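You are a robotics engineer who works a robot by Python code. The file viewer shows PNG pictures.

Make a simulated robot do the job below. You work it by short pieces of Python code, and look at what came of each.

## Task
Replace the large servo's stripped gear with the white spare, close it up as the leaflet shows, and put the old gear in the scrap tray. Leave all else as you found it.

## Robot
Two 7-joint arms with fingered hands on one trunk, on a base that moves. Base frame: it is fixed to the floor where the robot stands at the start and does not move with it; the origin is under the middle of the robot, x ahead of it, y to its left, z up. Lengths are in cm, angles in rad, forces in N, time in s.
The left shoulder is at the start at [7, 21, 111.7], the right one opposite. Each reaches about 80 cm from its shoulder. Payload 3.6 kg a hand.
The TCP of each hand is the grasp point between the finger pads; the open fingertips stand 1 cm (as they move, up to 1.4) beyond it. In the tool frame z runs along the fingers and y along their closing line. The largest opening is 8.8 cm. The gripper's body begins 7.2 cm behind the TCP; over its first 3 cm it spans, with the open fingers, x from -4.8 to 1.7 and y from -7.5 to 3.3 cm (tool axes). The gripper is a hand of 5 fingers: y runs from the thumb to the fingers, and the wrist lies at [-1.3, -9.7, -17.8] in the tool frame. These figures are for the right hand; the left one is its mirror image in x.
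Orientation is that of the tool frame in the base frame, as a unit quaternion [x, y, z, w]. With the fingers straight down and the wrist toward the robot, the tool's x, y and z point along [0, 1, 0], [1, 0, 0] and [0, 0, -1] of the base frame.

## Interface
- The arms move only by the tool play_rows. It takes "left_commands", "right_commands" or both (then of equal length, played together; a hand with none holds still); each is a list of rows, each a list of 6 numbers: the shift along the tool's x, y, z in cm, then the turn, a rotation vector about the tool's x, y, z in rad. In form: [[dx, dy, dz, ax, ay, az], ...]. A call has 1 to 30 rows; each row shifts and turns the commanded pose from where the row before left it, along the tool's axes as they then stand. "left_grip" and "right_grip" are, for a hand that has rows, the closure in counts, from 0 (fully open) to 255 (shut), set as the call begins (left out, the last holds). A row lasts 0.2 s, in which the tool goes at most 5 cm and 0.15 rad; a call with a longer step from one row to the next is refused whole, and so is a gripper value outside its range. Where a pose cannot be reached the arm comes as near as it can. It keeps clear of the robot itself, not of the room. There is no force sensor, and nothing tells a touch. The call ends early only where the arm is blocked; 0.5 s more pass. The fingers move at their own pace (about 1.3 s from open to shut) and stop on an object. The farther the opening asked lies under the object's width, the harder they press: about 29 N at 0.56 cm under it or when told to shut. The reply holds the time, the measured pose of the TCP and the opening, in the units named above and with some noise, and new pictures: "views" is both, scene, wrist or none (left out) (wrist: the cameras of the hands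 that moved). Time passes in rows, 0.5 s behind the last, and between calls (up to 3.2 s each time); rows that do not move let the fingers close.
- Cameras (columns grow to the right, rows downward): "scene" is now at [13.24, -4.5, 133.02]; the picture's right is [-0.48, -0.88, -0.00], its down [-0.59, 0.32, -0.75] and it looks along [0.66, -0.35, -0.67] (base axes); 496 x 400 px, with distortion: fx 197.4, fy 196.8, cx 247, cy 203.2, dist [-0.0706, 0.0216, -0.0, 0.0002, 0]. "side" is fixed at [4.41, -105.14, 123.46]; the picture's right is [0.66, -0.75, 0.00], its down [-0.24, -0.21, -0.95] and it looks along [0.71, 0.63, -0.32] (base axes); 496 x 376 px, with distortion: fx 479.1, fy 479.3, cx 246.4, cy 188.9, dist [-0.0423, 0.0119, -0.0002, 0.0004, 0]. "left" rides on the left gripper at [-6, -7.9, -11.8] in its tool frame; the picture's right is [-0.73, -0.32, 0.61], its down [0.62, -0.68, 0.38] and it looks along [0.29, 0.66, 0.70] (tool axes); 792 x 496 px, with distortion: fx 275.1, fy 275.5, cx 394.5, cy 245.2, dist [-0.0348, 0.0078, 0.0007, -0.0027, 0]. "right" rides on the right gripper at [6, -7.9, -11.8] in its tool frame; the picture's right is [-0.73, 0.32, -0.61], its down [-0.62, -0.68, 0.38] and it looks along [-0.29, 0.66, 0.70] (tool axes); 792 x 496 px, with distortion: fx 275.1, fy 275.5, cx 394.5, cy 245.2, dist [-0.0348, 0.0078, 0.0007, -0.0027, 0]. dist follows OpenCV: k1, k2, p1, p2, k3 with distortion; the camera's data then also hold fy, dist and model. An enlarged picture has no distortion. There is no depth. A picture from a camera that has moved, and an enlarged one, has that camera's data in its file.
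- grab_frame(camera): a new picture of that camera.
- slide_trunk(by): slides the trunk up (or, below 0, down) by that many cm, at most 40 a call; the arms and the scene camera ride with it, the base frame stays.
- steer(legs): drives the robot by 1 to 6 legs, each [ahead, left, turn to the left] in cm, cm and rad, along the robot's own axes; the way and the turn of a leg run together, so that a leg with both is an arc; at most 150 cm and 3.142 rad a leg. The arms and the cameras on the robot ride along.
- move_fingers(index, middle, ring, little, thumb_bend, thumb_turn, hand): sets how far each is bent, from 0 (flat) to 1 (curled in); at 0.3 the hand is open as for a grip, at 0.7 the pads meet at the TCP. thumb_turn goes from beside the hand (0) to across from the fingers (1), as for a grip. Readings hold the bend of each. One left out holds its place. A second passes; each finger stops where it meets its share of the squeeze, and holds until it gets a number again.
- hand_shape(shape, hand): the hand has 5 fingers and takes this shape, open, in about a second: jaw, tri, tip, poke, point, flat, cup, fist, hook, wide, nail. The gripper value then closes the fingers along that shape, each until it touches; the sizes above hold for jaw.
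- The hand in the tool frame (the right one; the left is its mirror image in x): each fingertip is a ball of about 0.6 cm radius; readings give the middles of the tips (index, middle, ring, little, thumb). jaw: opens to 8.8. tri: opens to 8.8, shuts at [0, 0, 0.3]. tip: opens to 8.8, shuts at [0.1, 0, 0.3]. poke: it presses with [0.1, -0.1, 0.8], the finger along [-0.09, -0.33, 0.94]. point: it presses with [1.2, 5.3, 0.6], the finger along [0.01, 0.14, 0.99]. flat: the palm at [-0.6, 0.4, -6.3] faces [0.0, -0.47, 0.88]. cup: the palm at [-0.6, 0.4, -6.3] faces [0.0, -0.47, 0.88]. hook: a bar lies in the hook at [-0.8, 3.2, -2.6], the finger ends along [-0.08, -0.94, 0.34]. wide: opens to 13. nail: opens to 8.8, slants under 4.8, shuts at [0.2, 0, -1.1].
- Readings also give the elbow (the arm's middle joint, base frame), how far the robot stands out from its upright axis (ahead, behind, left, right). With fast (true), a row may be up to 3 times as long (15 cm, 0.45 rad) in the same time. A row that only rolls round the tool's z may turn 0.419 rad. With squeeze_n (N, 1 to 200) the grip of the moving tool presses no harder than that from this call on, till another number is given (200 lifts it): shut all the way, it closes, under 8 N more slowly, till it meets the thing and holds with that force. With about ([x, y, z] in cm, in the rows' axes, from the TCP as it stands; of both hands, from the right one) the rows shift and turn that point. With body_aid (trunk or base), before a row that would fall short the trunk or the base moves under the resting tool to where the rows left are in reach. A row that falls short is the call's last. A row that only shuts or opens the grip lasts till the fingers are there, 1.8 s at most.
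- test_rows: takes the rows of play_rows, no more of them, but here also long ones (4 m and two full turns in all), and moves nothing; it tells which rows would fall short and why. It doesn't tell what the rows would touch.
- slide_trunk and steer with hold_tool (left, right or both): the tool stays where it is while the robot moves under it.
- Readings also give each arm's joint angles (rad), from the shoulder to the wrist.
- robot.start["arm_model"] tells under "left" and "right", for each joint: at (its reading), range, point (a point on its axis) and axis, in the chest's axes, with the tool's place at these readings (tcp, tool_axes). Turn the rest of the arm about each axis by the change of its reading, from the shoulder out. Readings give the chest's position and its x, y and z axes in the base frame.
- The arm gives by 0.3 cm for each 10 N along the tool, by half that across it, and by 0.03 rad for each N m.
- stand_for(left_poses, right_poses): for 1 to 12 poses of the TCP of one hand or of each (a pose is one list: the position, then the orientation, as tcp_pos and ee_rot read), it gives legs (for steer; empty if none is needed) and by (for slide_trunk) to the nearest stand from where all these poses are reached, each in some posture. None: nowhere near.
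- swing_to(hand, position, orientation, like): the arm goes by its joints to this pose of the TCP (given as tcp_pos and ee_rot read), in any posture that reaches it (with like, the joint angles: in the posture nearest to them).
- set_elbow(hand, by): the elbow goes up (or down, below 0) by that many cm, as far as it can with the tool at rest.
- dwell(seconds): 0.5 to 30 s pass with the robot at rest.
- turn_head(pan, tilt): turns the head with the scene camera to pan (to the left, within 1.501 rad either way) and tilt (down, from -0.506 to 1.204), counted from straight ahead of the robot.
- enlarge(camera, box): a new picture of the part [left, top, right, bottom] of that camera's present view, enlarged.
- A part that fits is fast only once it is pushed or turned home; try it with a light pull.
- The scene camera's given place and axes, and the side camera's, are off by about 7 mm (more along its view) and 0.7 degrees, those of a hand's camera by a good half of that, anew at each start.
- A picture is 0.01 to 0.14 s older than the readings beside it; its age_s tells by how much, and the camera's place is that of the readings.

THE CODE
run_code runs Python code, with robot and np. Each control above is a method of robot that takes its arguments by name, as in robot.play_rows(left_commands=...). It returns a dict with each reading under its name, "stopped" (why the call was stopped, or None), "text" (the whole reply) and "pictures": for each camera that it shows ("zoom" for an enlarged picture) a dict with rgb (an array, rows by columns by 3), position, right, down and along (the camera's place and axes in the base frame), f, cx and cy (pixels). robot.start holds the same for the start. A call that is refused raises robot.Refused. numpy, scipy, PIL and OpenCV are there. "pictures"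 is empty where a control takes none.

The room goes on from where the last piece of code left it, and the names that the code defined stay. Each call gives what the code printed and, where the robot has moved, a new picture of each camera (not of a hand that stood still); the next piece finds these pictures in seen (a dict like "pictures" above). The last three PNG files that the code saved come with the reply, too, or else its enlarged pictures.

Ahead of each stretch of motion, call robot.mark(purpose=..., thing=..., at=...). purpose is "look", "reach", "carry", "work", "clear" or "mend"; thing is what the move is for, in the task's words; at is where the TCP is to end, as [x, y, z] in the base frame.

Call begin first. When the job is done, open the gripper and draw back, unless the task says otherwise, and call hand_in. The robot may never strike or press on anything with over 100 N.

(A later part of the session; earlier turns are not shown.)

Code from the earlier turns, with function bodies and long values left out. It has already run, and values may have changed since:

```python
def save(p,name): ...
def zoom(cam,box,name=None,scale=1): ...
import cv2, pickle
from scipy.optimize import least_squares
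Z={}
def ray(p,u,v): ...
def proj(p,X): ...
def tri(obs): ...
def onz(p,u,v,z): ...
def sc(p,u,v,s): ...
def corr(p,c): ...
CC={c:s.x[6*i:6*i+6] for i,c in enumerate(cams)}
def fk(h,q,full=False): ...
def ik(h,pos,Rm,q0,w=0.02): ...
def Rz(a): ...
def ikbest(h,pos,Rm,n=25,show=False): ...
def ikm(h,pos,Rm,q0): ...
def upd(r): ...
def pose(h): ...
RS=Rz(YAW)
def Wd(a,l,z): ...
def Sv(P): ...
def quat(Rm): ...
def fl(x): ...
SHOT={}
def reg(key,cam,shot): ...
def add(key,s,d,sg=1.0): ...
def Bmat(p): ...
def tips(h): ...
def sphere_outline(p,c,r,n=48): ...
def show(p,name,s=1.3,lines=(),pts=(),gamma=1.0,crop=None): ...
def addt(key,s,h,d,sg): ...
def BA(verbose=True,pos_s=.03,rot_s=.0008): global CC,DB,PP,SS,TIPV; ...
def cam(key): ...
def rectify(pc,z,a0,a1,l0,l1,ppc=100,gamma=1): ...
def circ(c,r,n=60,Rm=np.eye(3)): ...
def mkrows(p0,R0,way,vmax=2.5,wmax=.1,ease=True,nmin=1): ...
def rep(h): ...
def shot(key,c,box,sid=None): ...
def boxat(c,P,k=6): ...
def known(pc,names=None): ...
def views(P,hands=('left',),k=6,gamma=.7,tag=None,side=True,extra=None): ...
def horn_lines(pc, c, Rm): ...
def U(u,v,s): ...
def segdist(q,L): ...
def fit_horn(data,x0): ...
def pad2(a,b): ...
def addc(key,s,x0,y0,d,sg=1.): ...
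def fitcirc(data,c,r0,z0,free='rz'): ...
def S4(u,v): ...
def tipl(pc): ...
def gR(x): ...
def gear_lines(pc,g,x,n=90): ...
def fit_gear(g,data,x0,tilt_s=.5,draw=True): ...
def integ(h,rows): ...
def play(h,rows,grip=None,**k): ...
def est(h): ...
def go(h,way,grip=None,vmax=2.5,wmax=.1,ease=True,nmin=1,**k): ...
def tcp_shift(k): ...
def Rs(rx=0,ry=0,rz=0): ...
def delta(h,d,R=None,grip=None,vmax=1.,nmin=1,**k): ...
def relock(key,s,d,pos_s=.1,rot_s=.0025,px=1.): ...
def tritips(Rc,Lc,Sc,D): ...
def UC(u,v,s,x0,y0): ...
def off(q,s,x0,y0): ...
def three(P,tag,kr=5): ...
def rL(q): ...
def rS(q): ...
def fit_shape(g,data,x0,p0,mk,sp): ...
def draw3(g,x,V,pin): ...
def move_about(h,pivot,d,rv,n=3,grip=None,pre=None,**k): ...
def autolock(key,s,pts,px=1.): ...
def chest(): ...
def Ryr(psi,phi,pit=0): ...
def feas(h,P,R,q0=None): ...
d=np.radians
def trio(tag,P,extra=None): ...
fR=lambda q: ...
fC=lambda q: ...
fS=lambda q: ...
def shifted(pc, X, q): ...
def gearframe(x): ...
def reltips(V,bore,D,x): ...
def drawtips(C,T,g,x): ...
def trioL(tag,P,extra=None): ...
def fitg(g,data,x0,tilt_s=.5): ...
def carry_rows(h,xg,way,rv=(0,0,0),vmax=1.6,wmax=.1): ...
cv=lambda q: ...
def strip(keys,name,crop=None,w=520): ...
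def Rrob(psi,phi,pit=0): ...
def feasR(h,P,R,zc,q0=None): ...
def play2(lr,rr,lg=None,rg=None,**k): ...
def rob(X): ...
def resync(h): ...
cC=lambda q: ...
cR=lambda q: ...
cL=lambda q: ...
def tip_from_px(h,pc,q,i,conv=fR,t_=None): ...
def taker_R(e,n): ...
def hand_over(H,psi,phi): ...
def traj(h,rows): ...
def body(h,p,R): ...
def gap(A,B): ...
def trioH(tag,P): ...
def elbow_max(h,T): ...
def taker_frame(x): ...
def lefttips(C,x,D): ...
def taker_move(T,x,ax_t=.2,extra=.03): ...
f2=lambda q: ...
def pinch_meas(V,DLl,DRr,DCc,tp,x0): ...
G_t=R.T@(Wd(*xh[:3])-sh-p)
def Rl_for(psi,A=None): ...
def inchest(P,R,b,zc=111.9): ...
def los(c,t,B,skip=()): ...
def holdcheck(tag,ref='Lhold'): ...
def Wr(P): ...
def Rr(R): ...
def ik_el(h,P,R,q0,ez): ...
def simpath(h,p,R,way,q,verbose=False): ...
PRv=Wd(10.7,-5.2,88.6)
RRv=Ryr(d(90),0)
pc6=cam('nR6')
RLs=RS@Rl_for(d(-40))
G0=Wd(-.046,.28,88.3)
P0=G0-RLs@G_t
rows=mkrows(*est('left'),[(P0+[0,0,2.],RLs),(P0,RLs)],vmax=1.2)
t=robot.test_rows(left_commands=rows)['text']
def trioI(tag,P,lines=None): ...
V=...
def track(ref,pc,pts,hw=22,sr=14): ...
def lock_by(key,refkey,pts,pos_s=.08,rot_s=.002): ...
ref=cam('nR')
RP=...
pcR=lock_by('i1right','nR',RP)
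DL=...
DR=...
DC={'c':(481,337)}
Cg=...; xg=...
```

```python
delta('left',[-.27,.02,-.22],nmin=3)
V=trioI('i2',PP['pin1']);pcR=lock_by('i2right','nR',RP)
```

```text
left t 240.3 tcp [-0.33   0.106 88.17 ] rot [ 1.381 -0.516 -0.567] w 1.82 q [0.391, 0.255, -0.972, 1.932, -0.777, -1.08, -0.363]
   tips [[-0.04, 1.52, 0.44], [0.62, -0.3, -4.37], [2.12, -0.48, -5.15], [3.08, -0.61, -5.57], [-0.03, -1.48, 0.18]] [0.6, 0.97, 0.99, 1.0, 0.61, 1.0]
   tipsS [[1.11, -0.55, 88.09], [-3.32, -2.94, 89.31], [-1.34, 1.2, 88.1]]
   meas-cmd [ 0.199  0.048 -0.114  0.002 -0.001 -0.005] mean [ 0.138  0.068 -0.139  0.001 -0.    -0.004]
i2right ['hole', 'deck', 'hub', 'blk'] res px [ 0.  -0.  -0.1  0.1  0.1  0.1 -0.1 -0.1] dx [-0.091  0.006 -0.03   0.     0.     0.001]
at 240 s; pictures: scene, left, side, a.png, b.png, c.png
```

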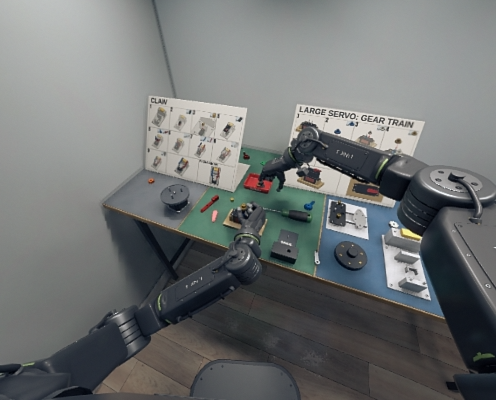

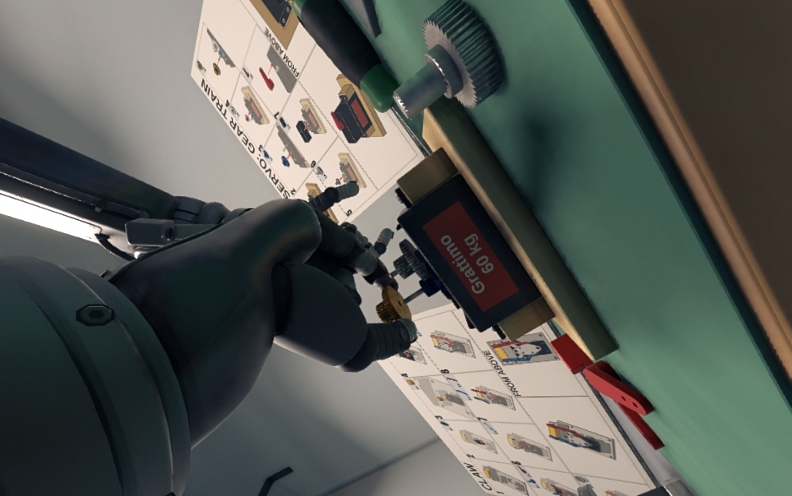

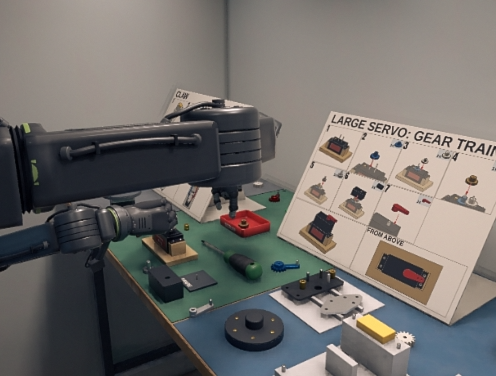

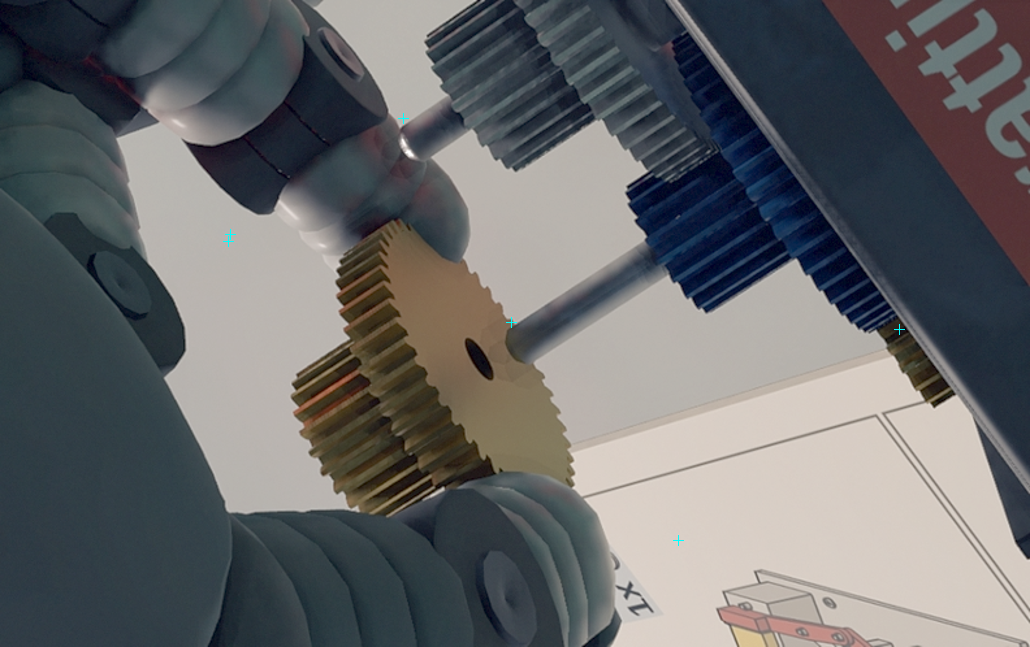

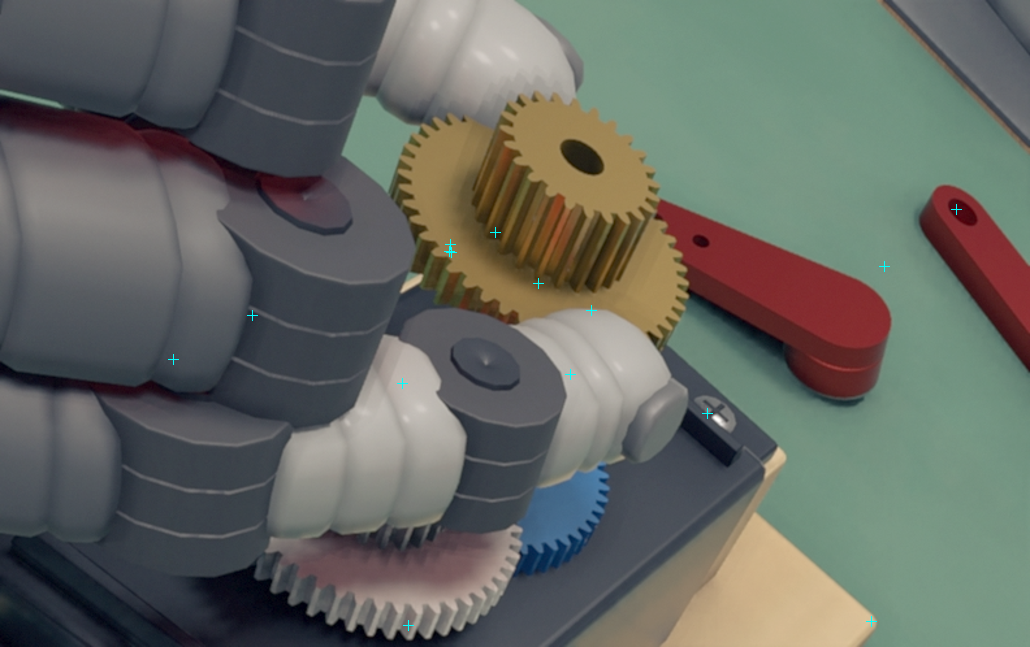

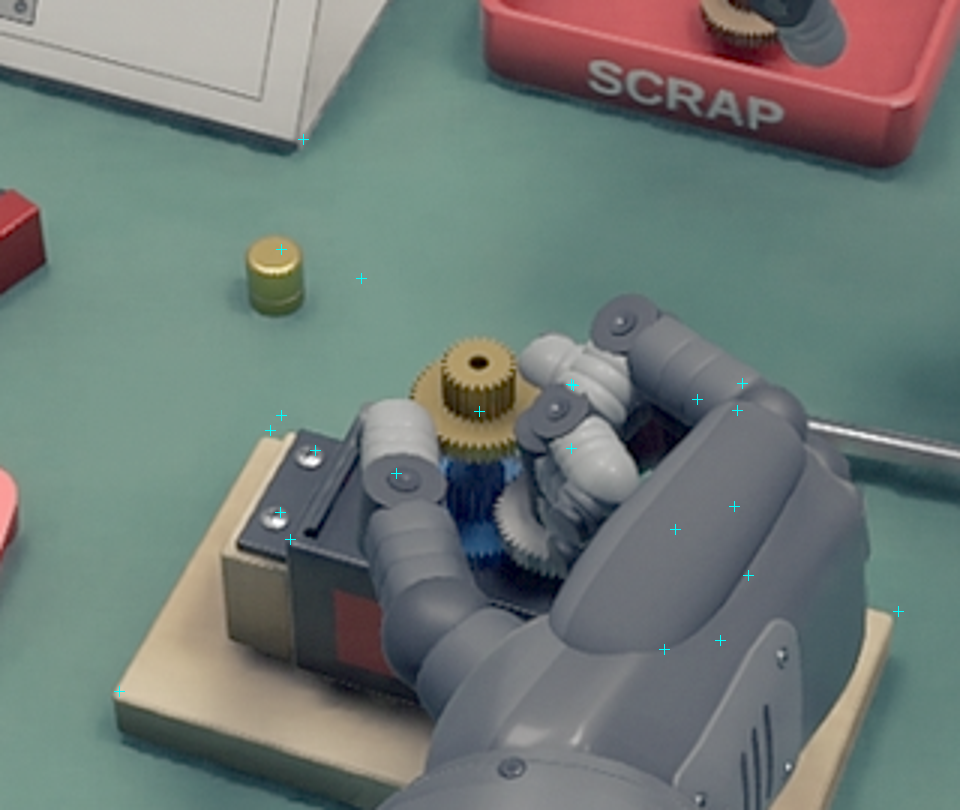

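```python
def sh(D,dx,dy): return {k:((v[0]+dx,v[1]+dy) if k in 'bc' else [(a+dx,b+dy) for a,b in v]) for k,v in D.items()}
DL0=DL
def fit_ins(V,pcR,bL,p1,p2,cR,cC,x0,g='brass'):
    lm={'pin2':p2}
    if p1 is not None: lm['pin1']=p1
    x_,C=fitg(g,[(V['left'],fR,sh(DL0,bL[0]-455,bL[1]-367),lm,.15,1.5),(pcR,fR,{'c':cR},{},.015,.7),(V['scene'],fC,{'c':cC},{'scrBL':(309,456),'scrFL':(274,518)},.4,1.5)],x0,tilt_s=.02)
    print('to pin',Sv(PP['pin1'])-x_[:3]);return x_,C
xg,Cg=fit_ins(V,pcR,(479,359),(514,347),(407,145),(582,157),(478,362),xg)
for pc,nm,s,cr in zip(Cg,'ab',(1.3,1.3,3),(None,None,(90,60,410,330))):
    show(pc,nm+'.png',s,gamma=.6,crop=cr,lines=list(gear_lines(pc,'brass',xg).values())+[proj(pc,np.array([PP[k]+[0,0,z] for z in(-1.3,0)])) for k in('pin1','pin2')],pts=[proj(pc,PP[k]) for k in ('pin1','pin2')])
```

```text
brass bottom [-0.121  0.188 87.636] tilt [0.009 0.004] rms 1.21 sd [0.016 0.009 0.008 0.008 0.007] 
 cam shifts [[-0.03, -0.18, -0.11], [0.0, 0.0, -0.0], [0.17, -0.04, -0.02]]
to pin [ 0.075  0.092 -0.246]
at 240 s; pictures: a.png, b.png
```

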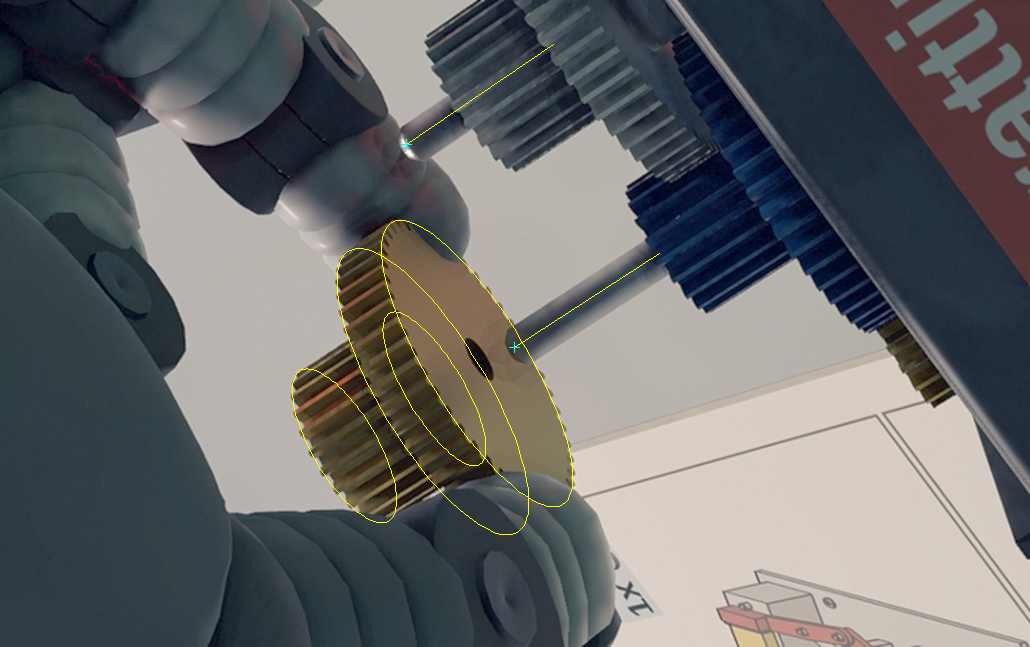

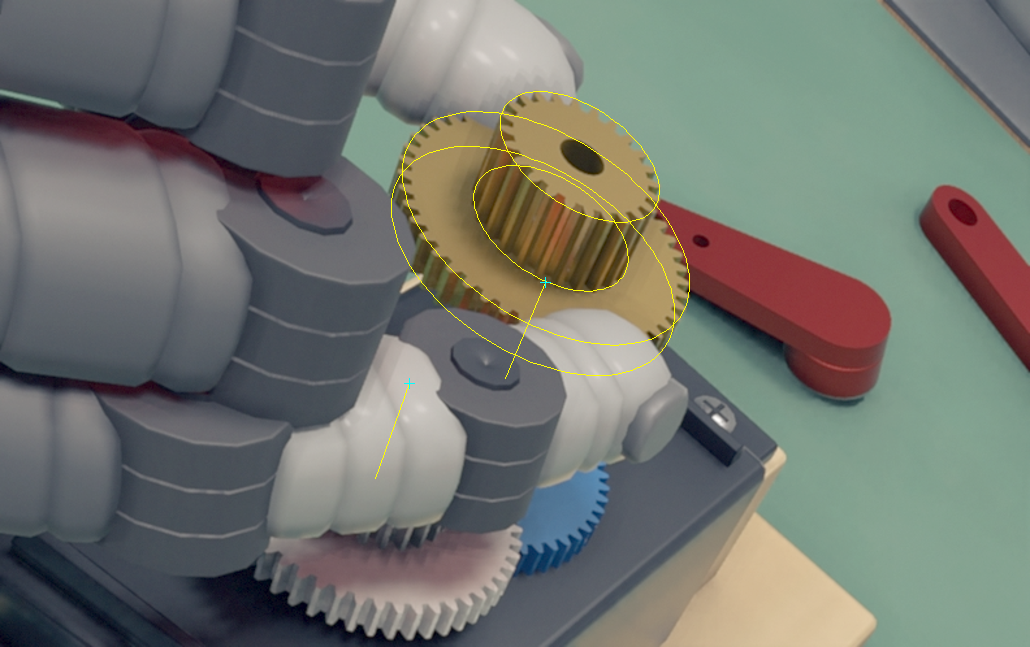

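```python
delta('left',[.085,.09,-.13],nmin=2)
V=trioI('i3',PP['pin1']);pcR=lock_by('i3right','nR',RP)
```

```text
left t 240.9 tcp [-0.393  0.11  87.9  ] rot [ 1.381 -0.516 -0.567] w 1.82 q [0.391, 0.257, -0.97, 1.93, -0.775, -1.077, -0.36]
   tips [[-0.04, 1.52, 0.44], [0.62, -0.3, -4.37], [2.12, -0.48, -5.15], [3.08, -0.61, -5.57], [-0.03, -1.48, 0.18]] [0.6, 0.97, 0.99, 1.0, 0.61, 1.0]
   tipsS [[1.05, -0.54, 87.82], [-3.39, -2.94, 89.04], [-1.41, 1.2, 87.83]]
   meas-cmd [ 0.051 -0.039 -0.253  0.002 -0.001 -0.005] mean [ 0.116  0.041 -0.168  0.002 -0.    -0.004]
i3right ['hole', 'deck', 'hub', 'blk'] res px [ 0.2 -0.  -0.1  0.1 -0.   0.1 -0.1 -0.1] dx [-0.097  0.01  -0.04  -0.     0.     0.001]
at 241 s; pictures: scene, side, a.png, b.png, c.png
```

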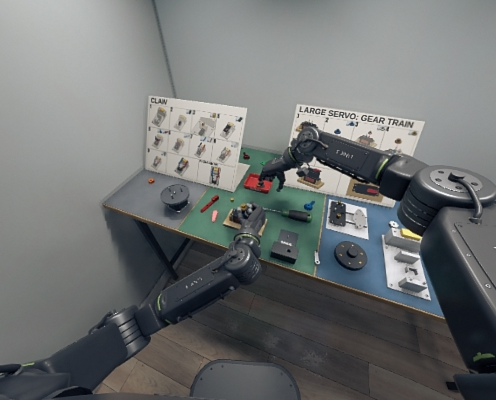

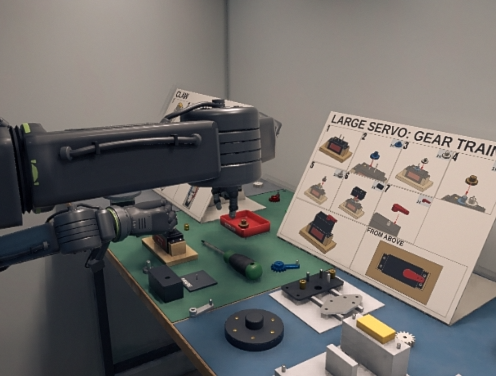

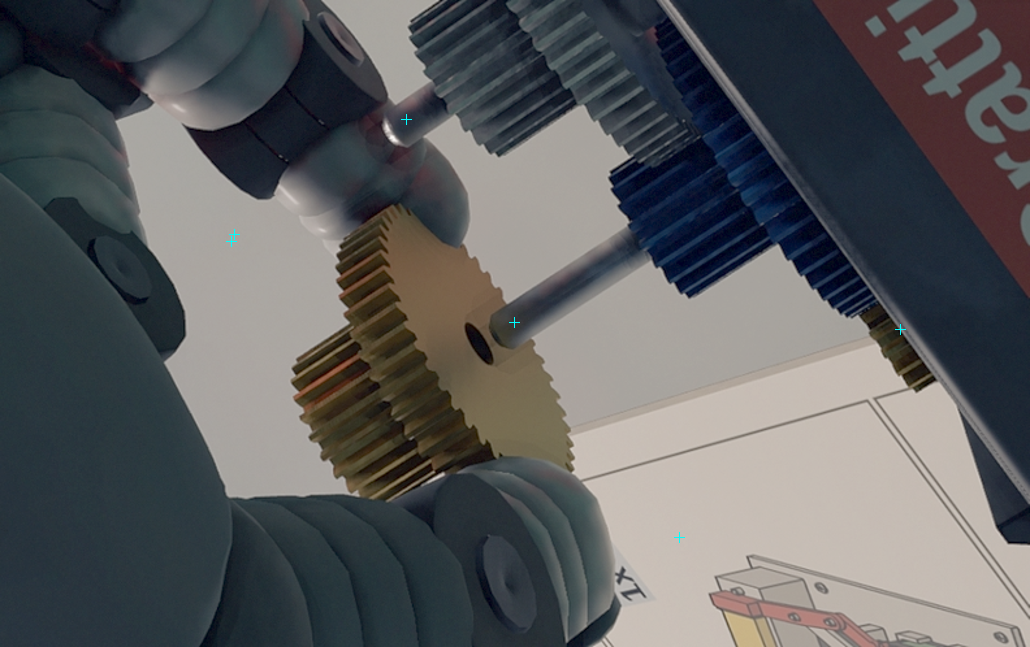

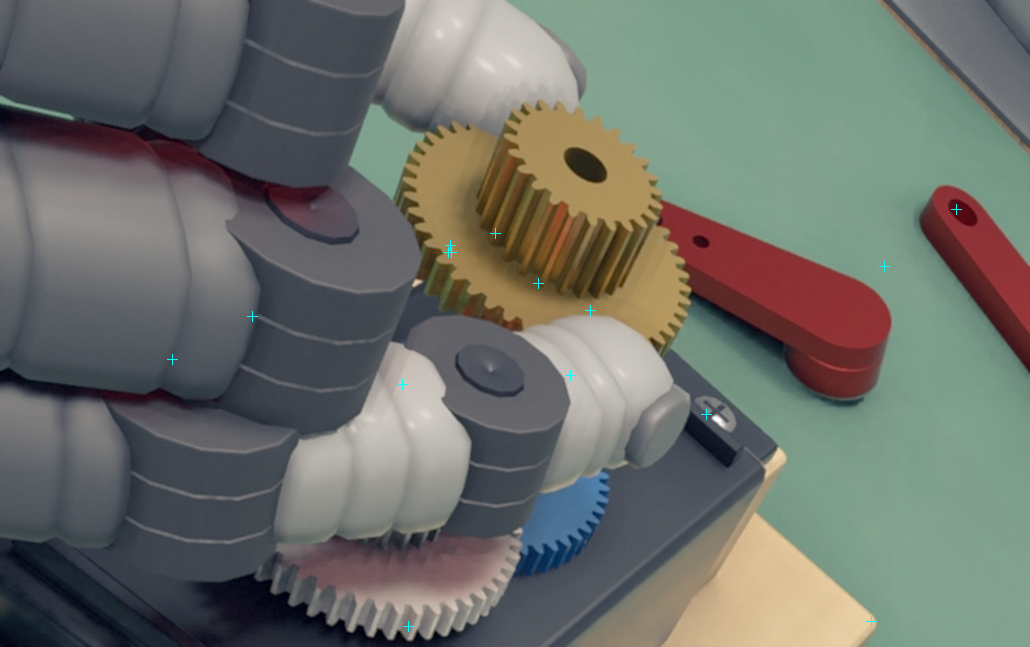

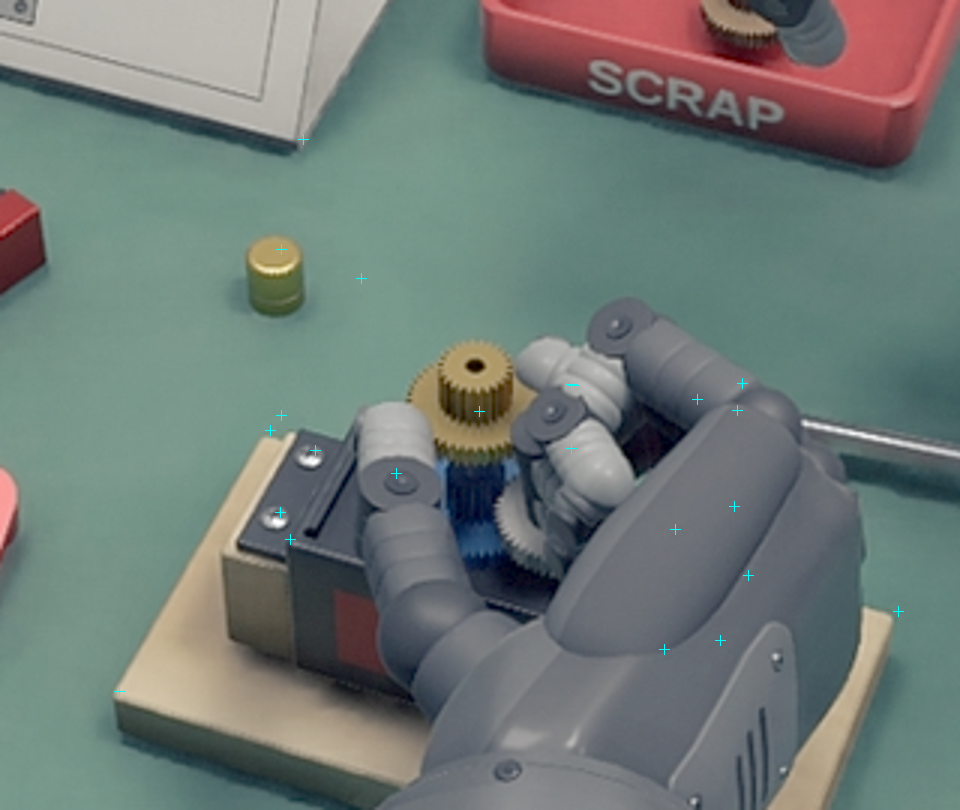

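```python
xg,Cg=fit_ins(V,pcR,(480,344),(498,332),(391,131),(585.5,165),(475,365.5),xg)
DRf={'c':(585.5,165),'top':[(538,101),(503,145),(523,186),(573,222),(633,231),(661,200),(633,140),(583,108)],'wt':[(453,122),(413,150),(399,190),(687,265),(692,300),(672,236)]}
x2,C2=fitg('brass',[(V['left'],fR,sh(DL0,25,-23),{'pin1':(498,332),'pin2':(391,131)},.15,1.5),(pcR,fR,DRf,{},.015,1.5)],xg)
print(Sv(PP['pin1'])-x2[:3])
for pc,nm,s,cr in zip(C2,'ab',(3,3),((280,150,520,380),(280,50,560,300))):
    show(pc,nm+'.png',s,gamma=.6,crop=cr,lines=list(gear_lines(pc,'brass',x2).values())+[proj(pc,np.array([PP[k]+[0,0,z] for z in(-1.3,0)])) for k in('pin1','pin2')],pts=[proj(pc,PP[k]) for k in ('pin1','pin2')])
```

```text
brass bottom [-0.113  0.258 87.537] tilt [0.009 0.006] rms 1.2 sd [0.016 0.009 0.008 0.008 0.007] 
 cam shifts [[-0.02, -0.01, -0.15], [-0.0, -0.0, -0.0], [0.17, -0.04, -0.0]]
to pin [ 0.066  0.021 -0.147]
brass bottom [-0.121  0.256 87.534] tilt [0.019 0.013] rms 1.38 sd [0.016 0.009 0.009 0.008 0.006] 
 cam shifts [[-0.03, -0.01, -0.16], [-0.0, 0.0, -0.0]]
[ 0.075  0.024 -0.144]
at 241 s; pictures: a.png, b.png
```

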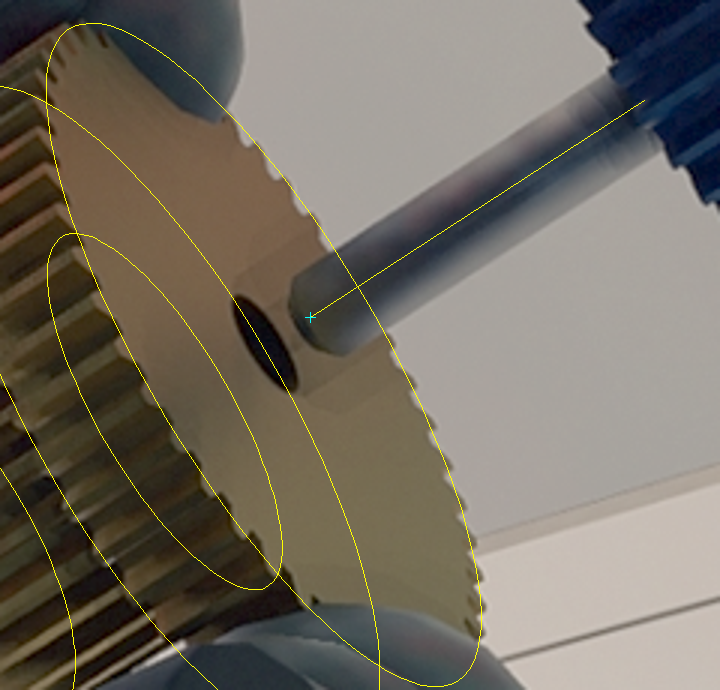

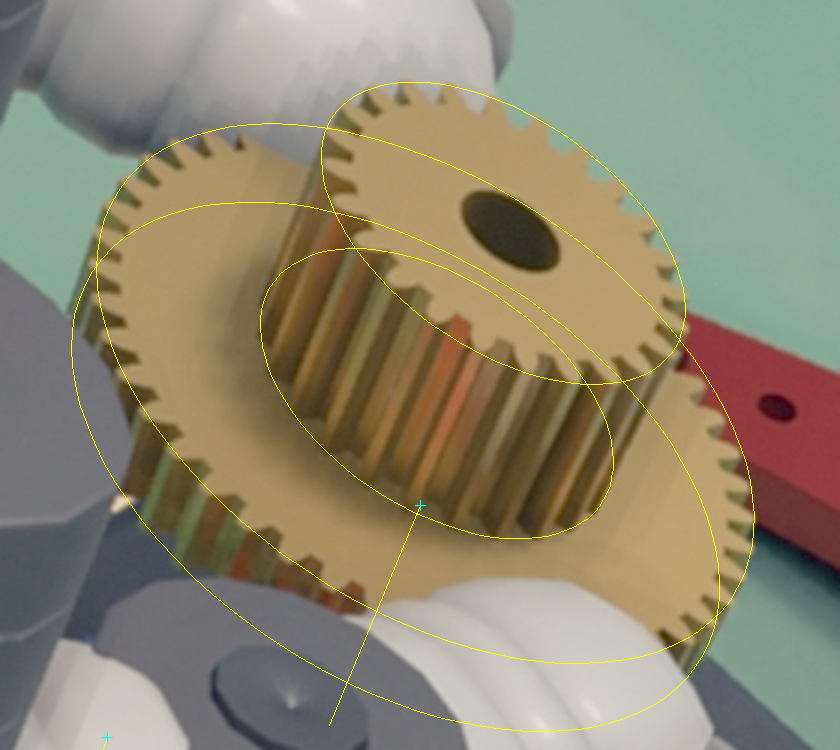

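```python
delta('left',[.07,.01,-.10],nmin=2)
V=trioI('i4',PP['pin1']);pcR=lock_by('i4right','nR',RP)
```

```text
left t 241.6 tcp [-0.174  0.18  87.83 ] rot [ 1.381 -0.516 -0.567] w 1.82 q [0.391, 0.257, -0.969, 1.925, -0.777, -1.073, -0.356]
   tips [[-0.04, 1.52, 0.44], [0.62, -0.3, -4.37], [2.12, -0.48, -5.15], [3.08, -0.61, -5.57], [-0.03, -1.48, 0.18]] [0.6, 0.97, 0.99, 1.0, 0.61, 1.0]
   tipsS [[1.27, -0.47, 87.75], [-3.17, -2.87, 88.97], [-1.19, 1.27, 87.76]]
   meas-cmd [ 0.2    0.021 -0.224  0.002 -0.001 -0.005] mean [ 0.133  0.037 -0.179  0.002 -0.    -0.004]
i4right ['hole', 'deck', 'hub', 'blk'] res px [ 0.1 -0.  -0.1  0.   0.1  0.1 -0.1 -0.1] dx [-0.093  0.001 -0.034 -0.     0.     0.001]
at 242 s; pictures: scene, side, a.png, b.png, c.png
```

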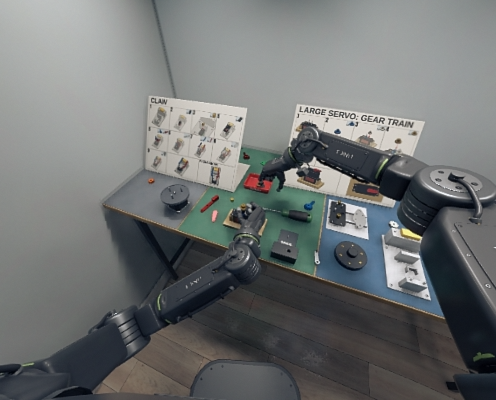

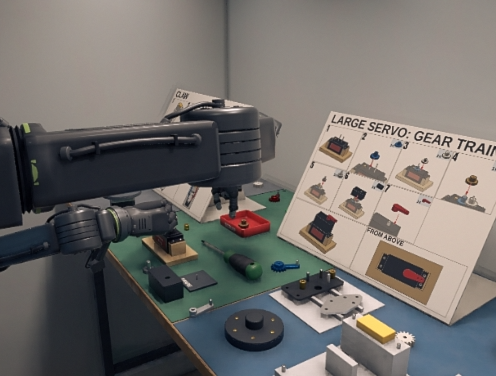

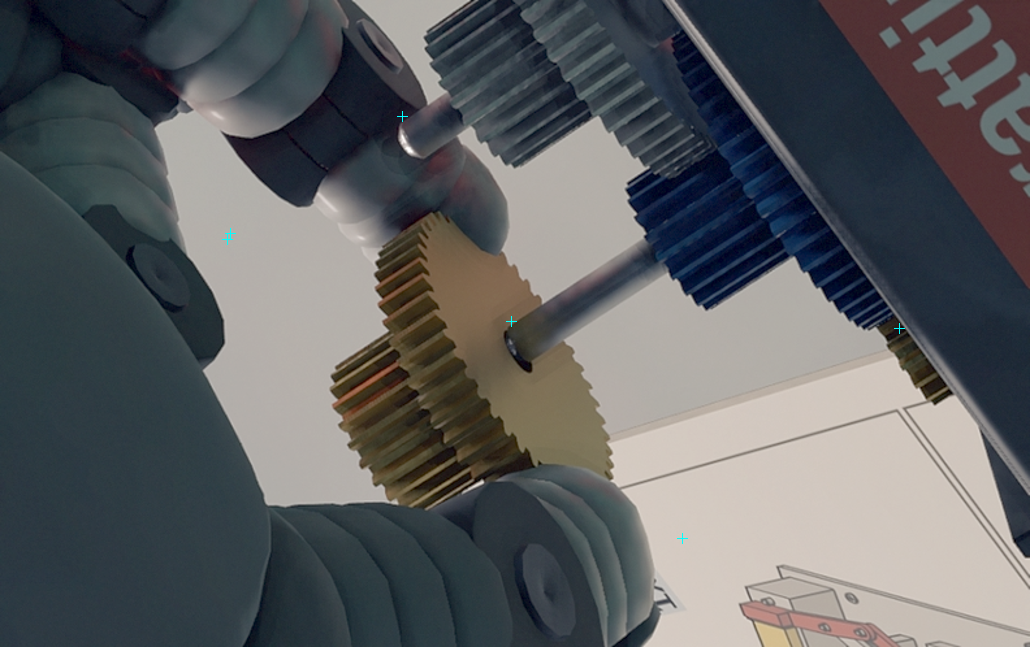

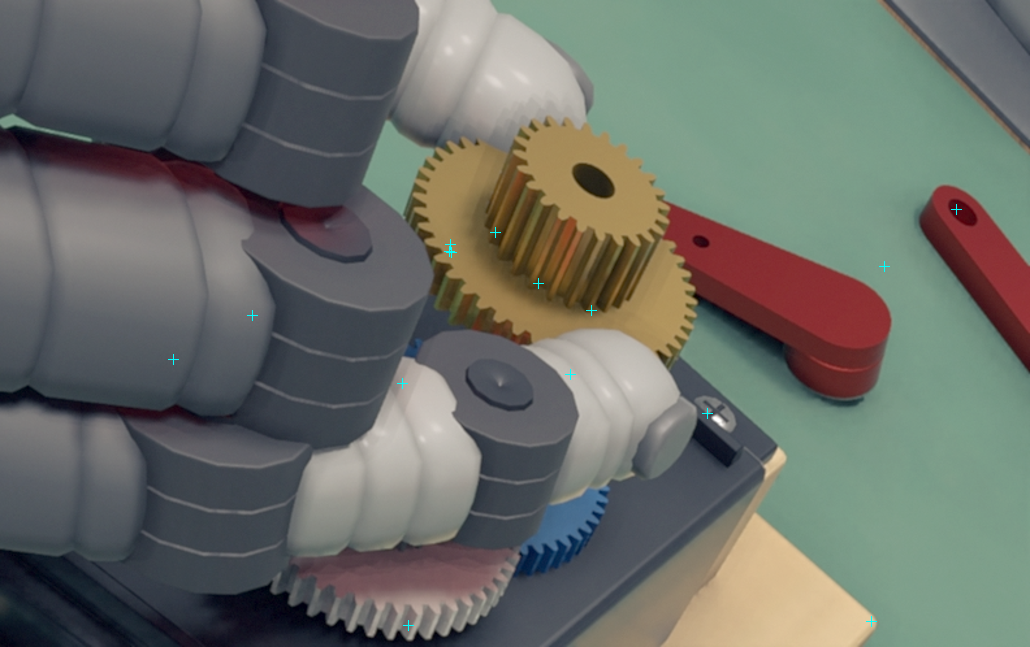

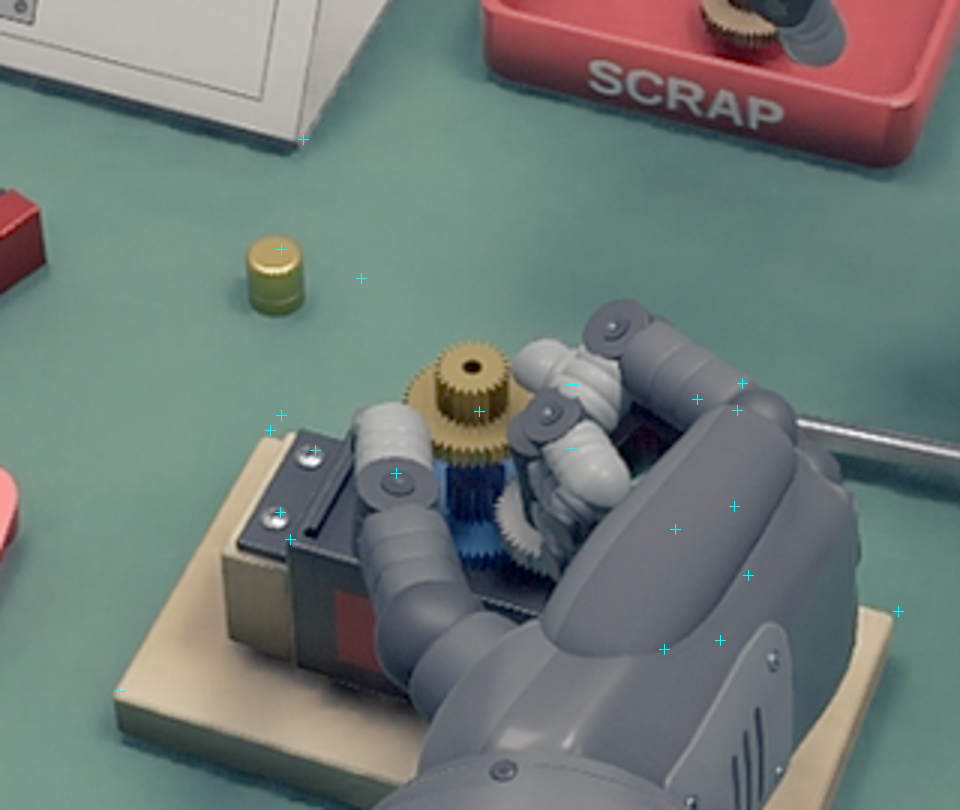

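```python
xg,Cg=fit_ins(V,pcR,(518.5,351.5),(513.5,344),(406.5,143),(593.5,180.5),(472,367),xg)
e=Sv(PP['pin1'])-xg[:3]
if np.hypot(e[0],e[1])<.08:
    robot.mark(purpose='carry',thing='brass gear',at=fl(est('left')[0]+[0,0,-.8]))
    delta('left',[e[0],e[1]*.9,-.3],nmin=3)
    V=trioI('i5',PP['pin1']);pcR=lock_by('i5right','nR',RP)
```

```text
brass bottom [-0.042  0.345 87.399] tilt [0.009 0.007] rms 1.22 sd [0.016 0.009 0.009 0.008 0.007] 
 cam shifts [[-0.05, -0.18, -0.11], [-0.0, -0.0, 0.0], [0.17, -0.04, -0.0]]
to pin [-0.004 -0.066 -0.009]
left t 242.5 tcp [-0.204  0.214 87.53 ] rot [ 1.381 -0.518 -0.565] w 1.82 q [0.387, 0.258, -0.97, 1.918, -0.785, -1.066, -0.347]
   tips [[-0.04, 1.52, 0.44], [0.62, -0.3, -4.37], [2.12, -0.48, -5.15], [3.08, -0.61, -5.57], [-0.03, -1.48, 0.18]] [0.6, 0.97, 0.99, 1.0, 0.61, 1.0]
   tipsS [[1.24, -0.44, 87.46], [-3.2, -2.83, 88.67], [-1.22, 1.3, 87.46]]
   meas-cmd [ 0.175  0.114 -0.224  0.    -0.003 -0.006] mean [ 0.14   0.05  -0.186  0.001 -0.001 -0.004]
i5right ['hole', 'deck', 'hub', 'blk'] res px [ 0.1 -0.1 -0.1  0.   0.1  0.1 -0.1 -0.1] dx [-0.092  0.005 -0.038 -0.     0.     0.001]
at 242 s; pictures: scene, left, side, a.png, b.png, c.png
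```

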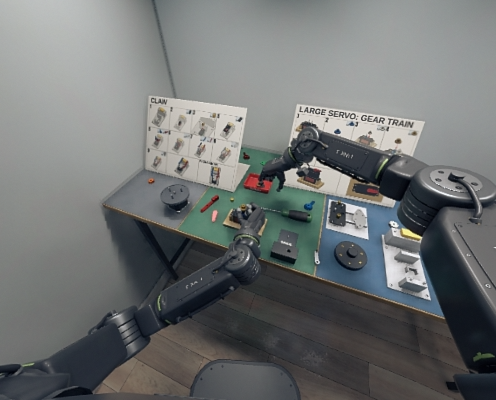

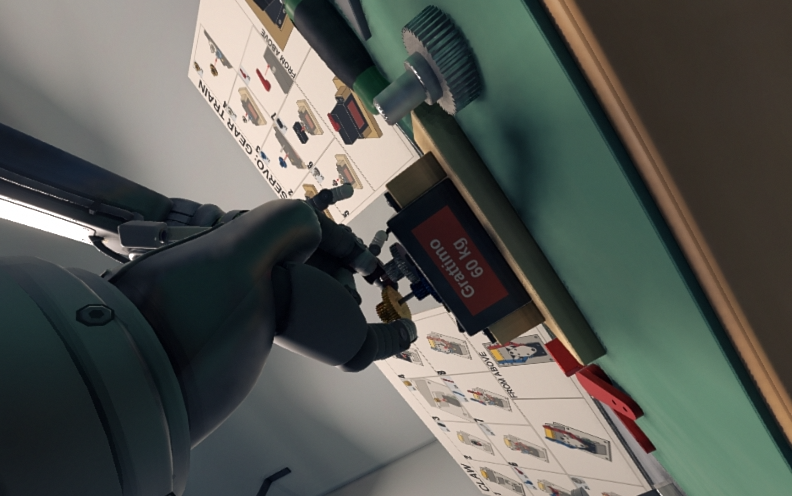

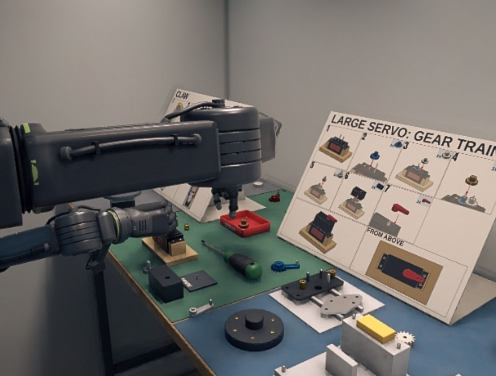

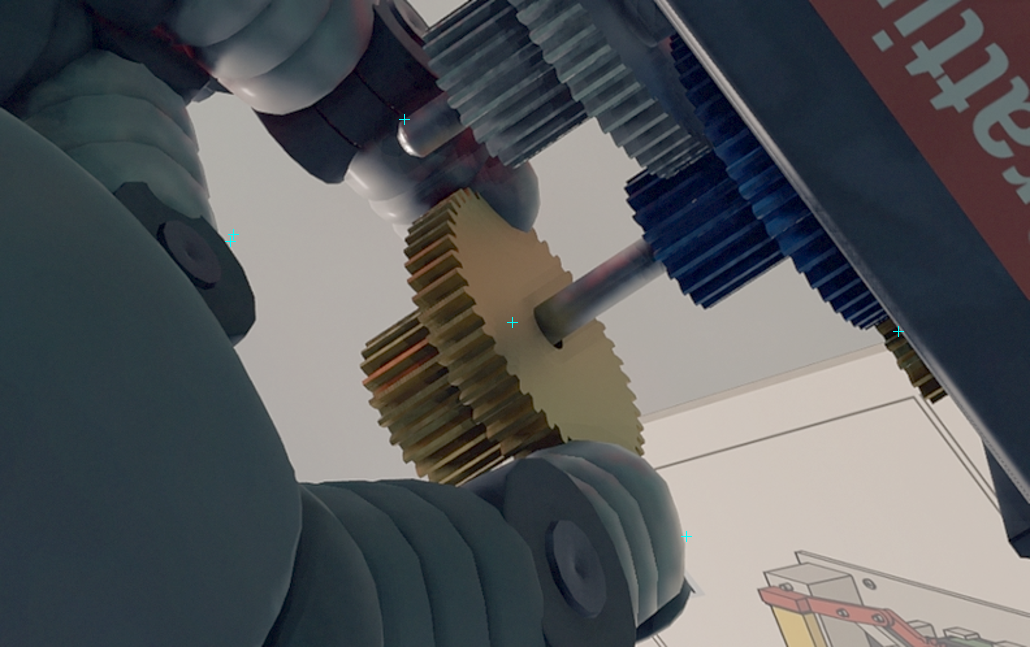

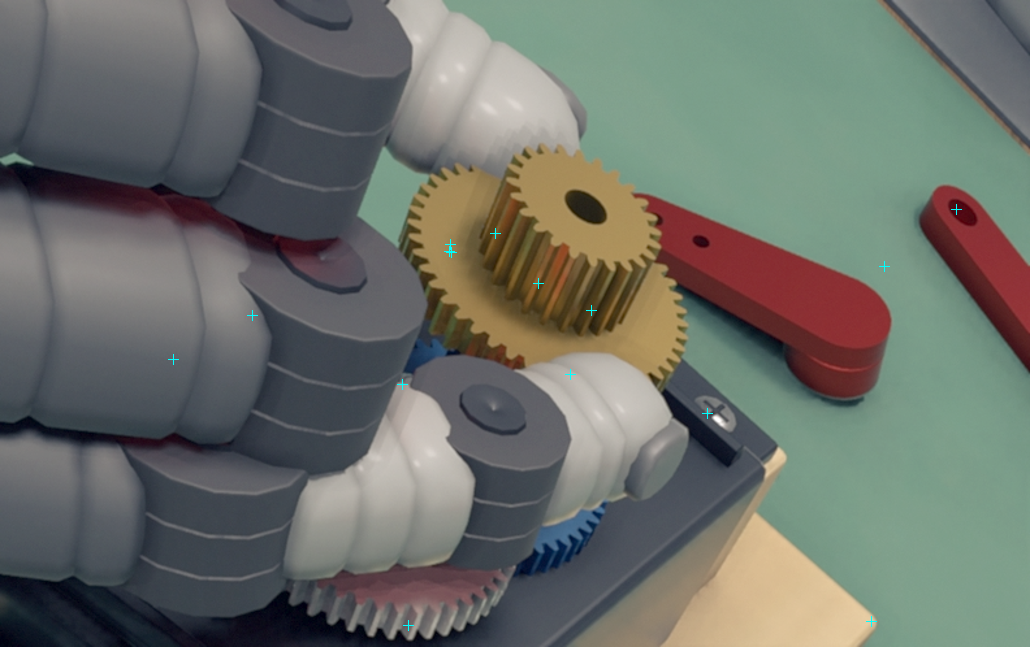

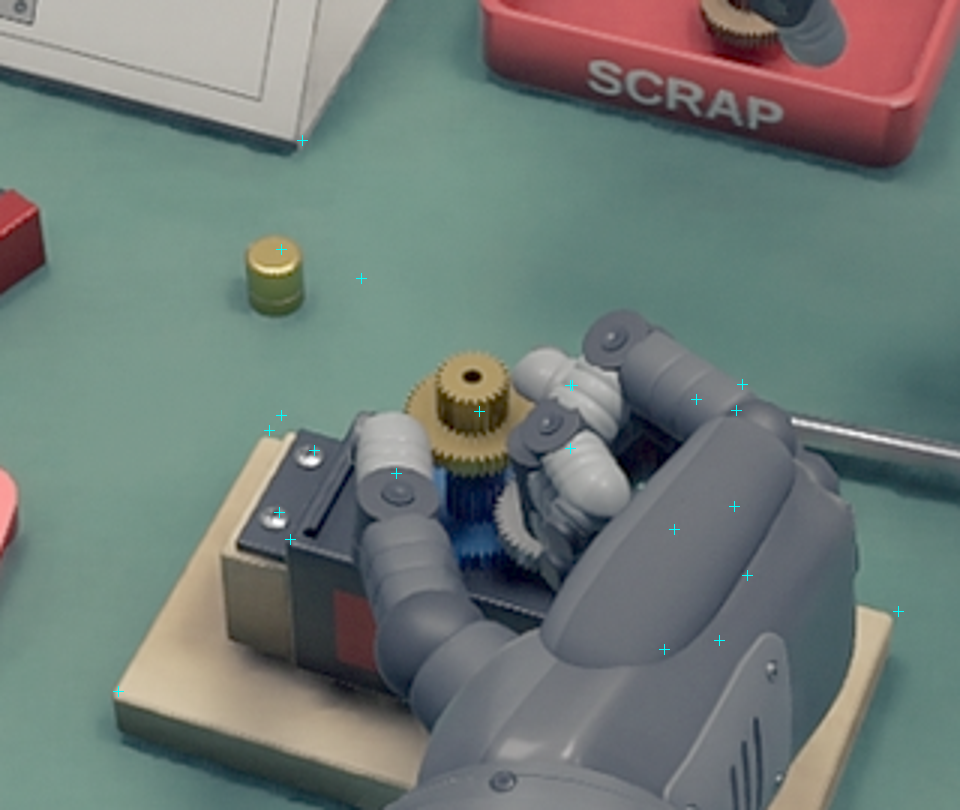

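```python
delta('left',[0,-.015,-.48],nmin=4)
V=trioI('i6',PP['pin1']);pcR=lock_by('i6right','nR',RP)
```

```text
left t 243.5 tcp [-0.2    0.163 86.95 ] rot [ 1.381 -0.518 -0.565] w 1.8 q [0.38, 0.257, -0.974, 1.908, -0.798, -1.059, -0.335]
   tips [[-0.04, 1.52, 0.44], [0.62, -0.3, -4.37], [2.12, -0.48, -5.15], [3.08, -0.61, -5.57], [-0.03, -1.48, 0.18]] [0.6, 0.97, 0.99, 1.0, 0.61, 1.0]
   tipsS [[1.24, -0.49, 86.88], [-3.2, -2.88, 88.09], [-1.21, 1.25, 86.88]]
   meas-cmd [ 0.179  0.079 -0.324  0.    -0.003 -0.006] mean [ 0.146  0.054 -0.206  0.001 -0.001 -0.005]
i6right ['hole', 'deck', 'hub', 'blk'] res px [ 0.2 -0.1 -0.  -0.1 -0.1  0.3 -0.1 -0. ] dx [-0.081 -0.005 -0.057 -0.    -0.     0.001]
at 244 s; pictures: scene, left, side, a.png, b.png, c.png
```

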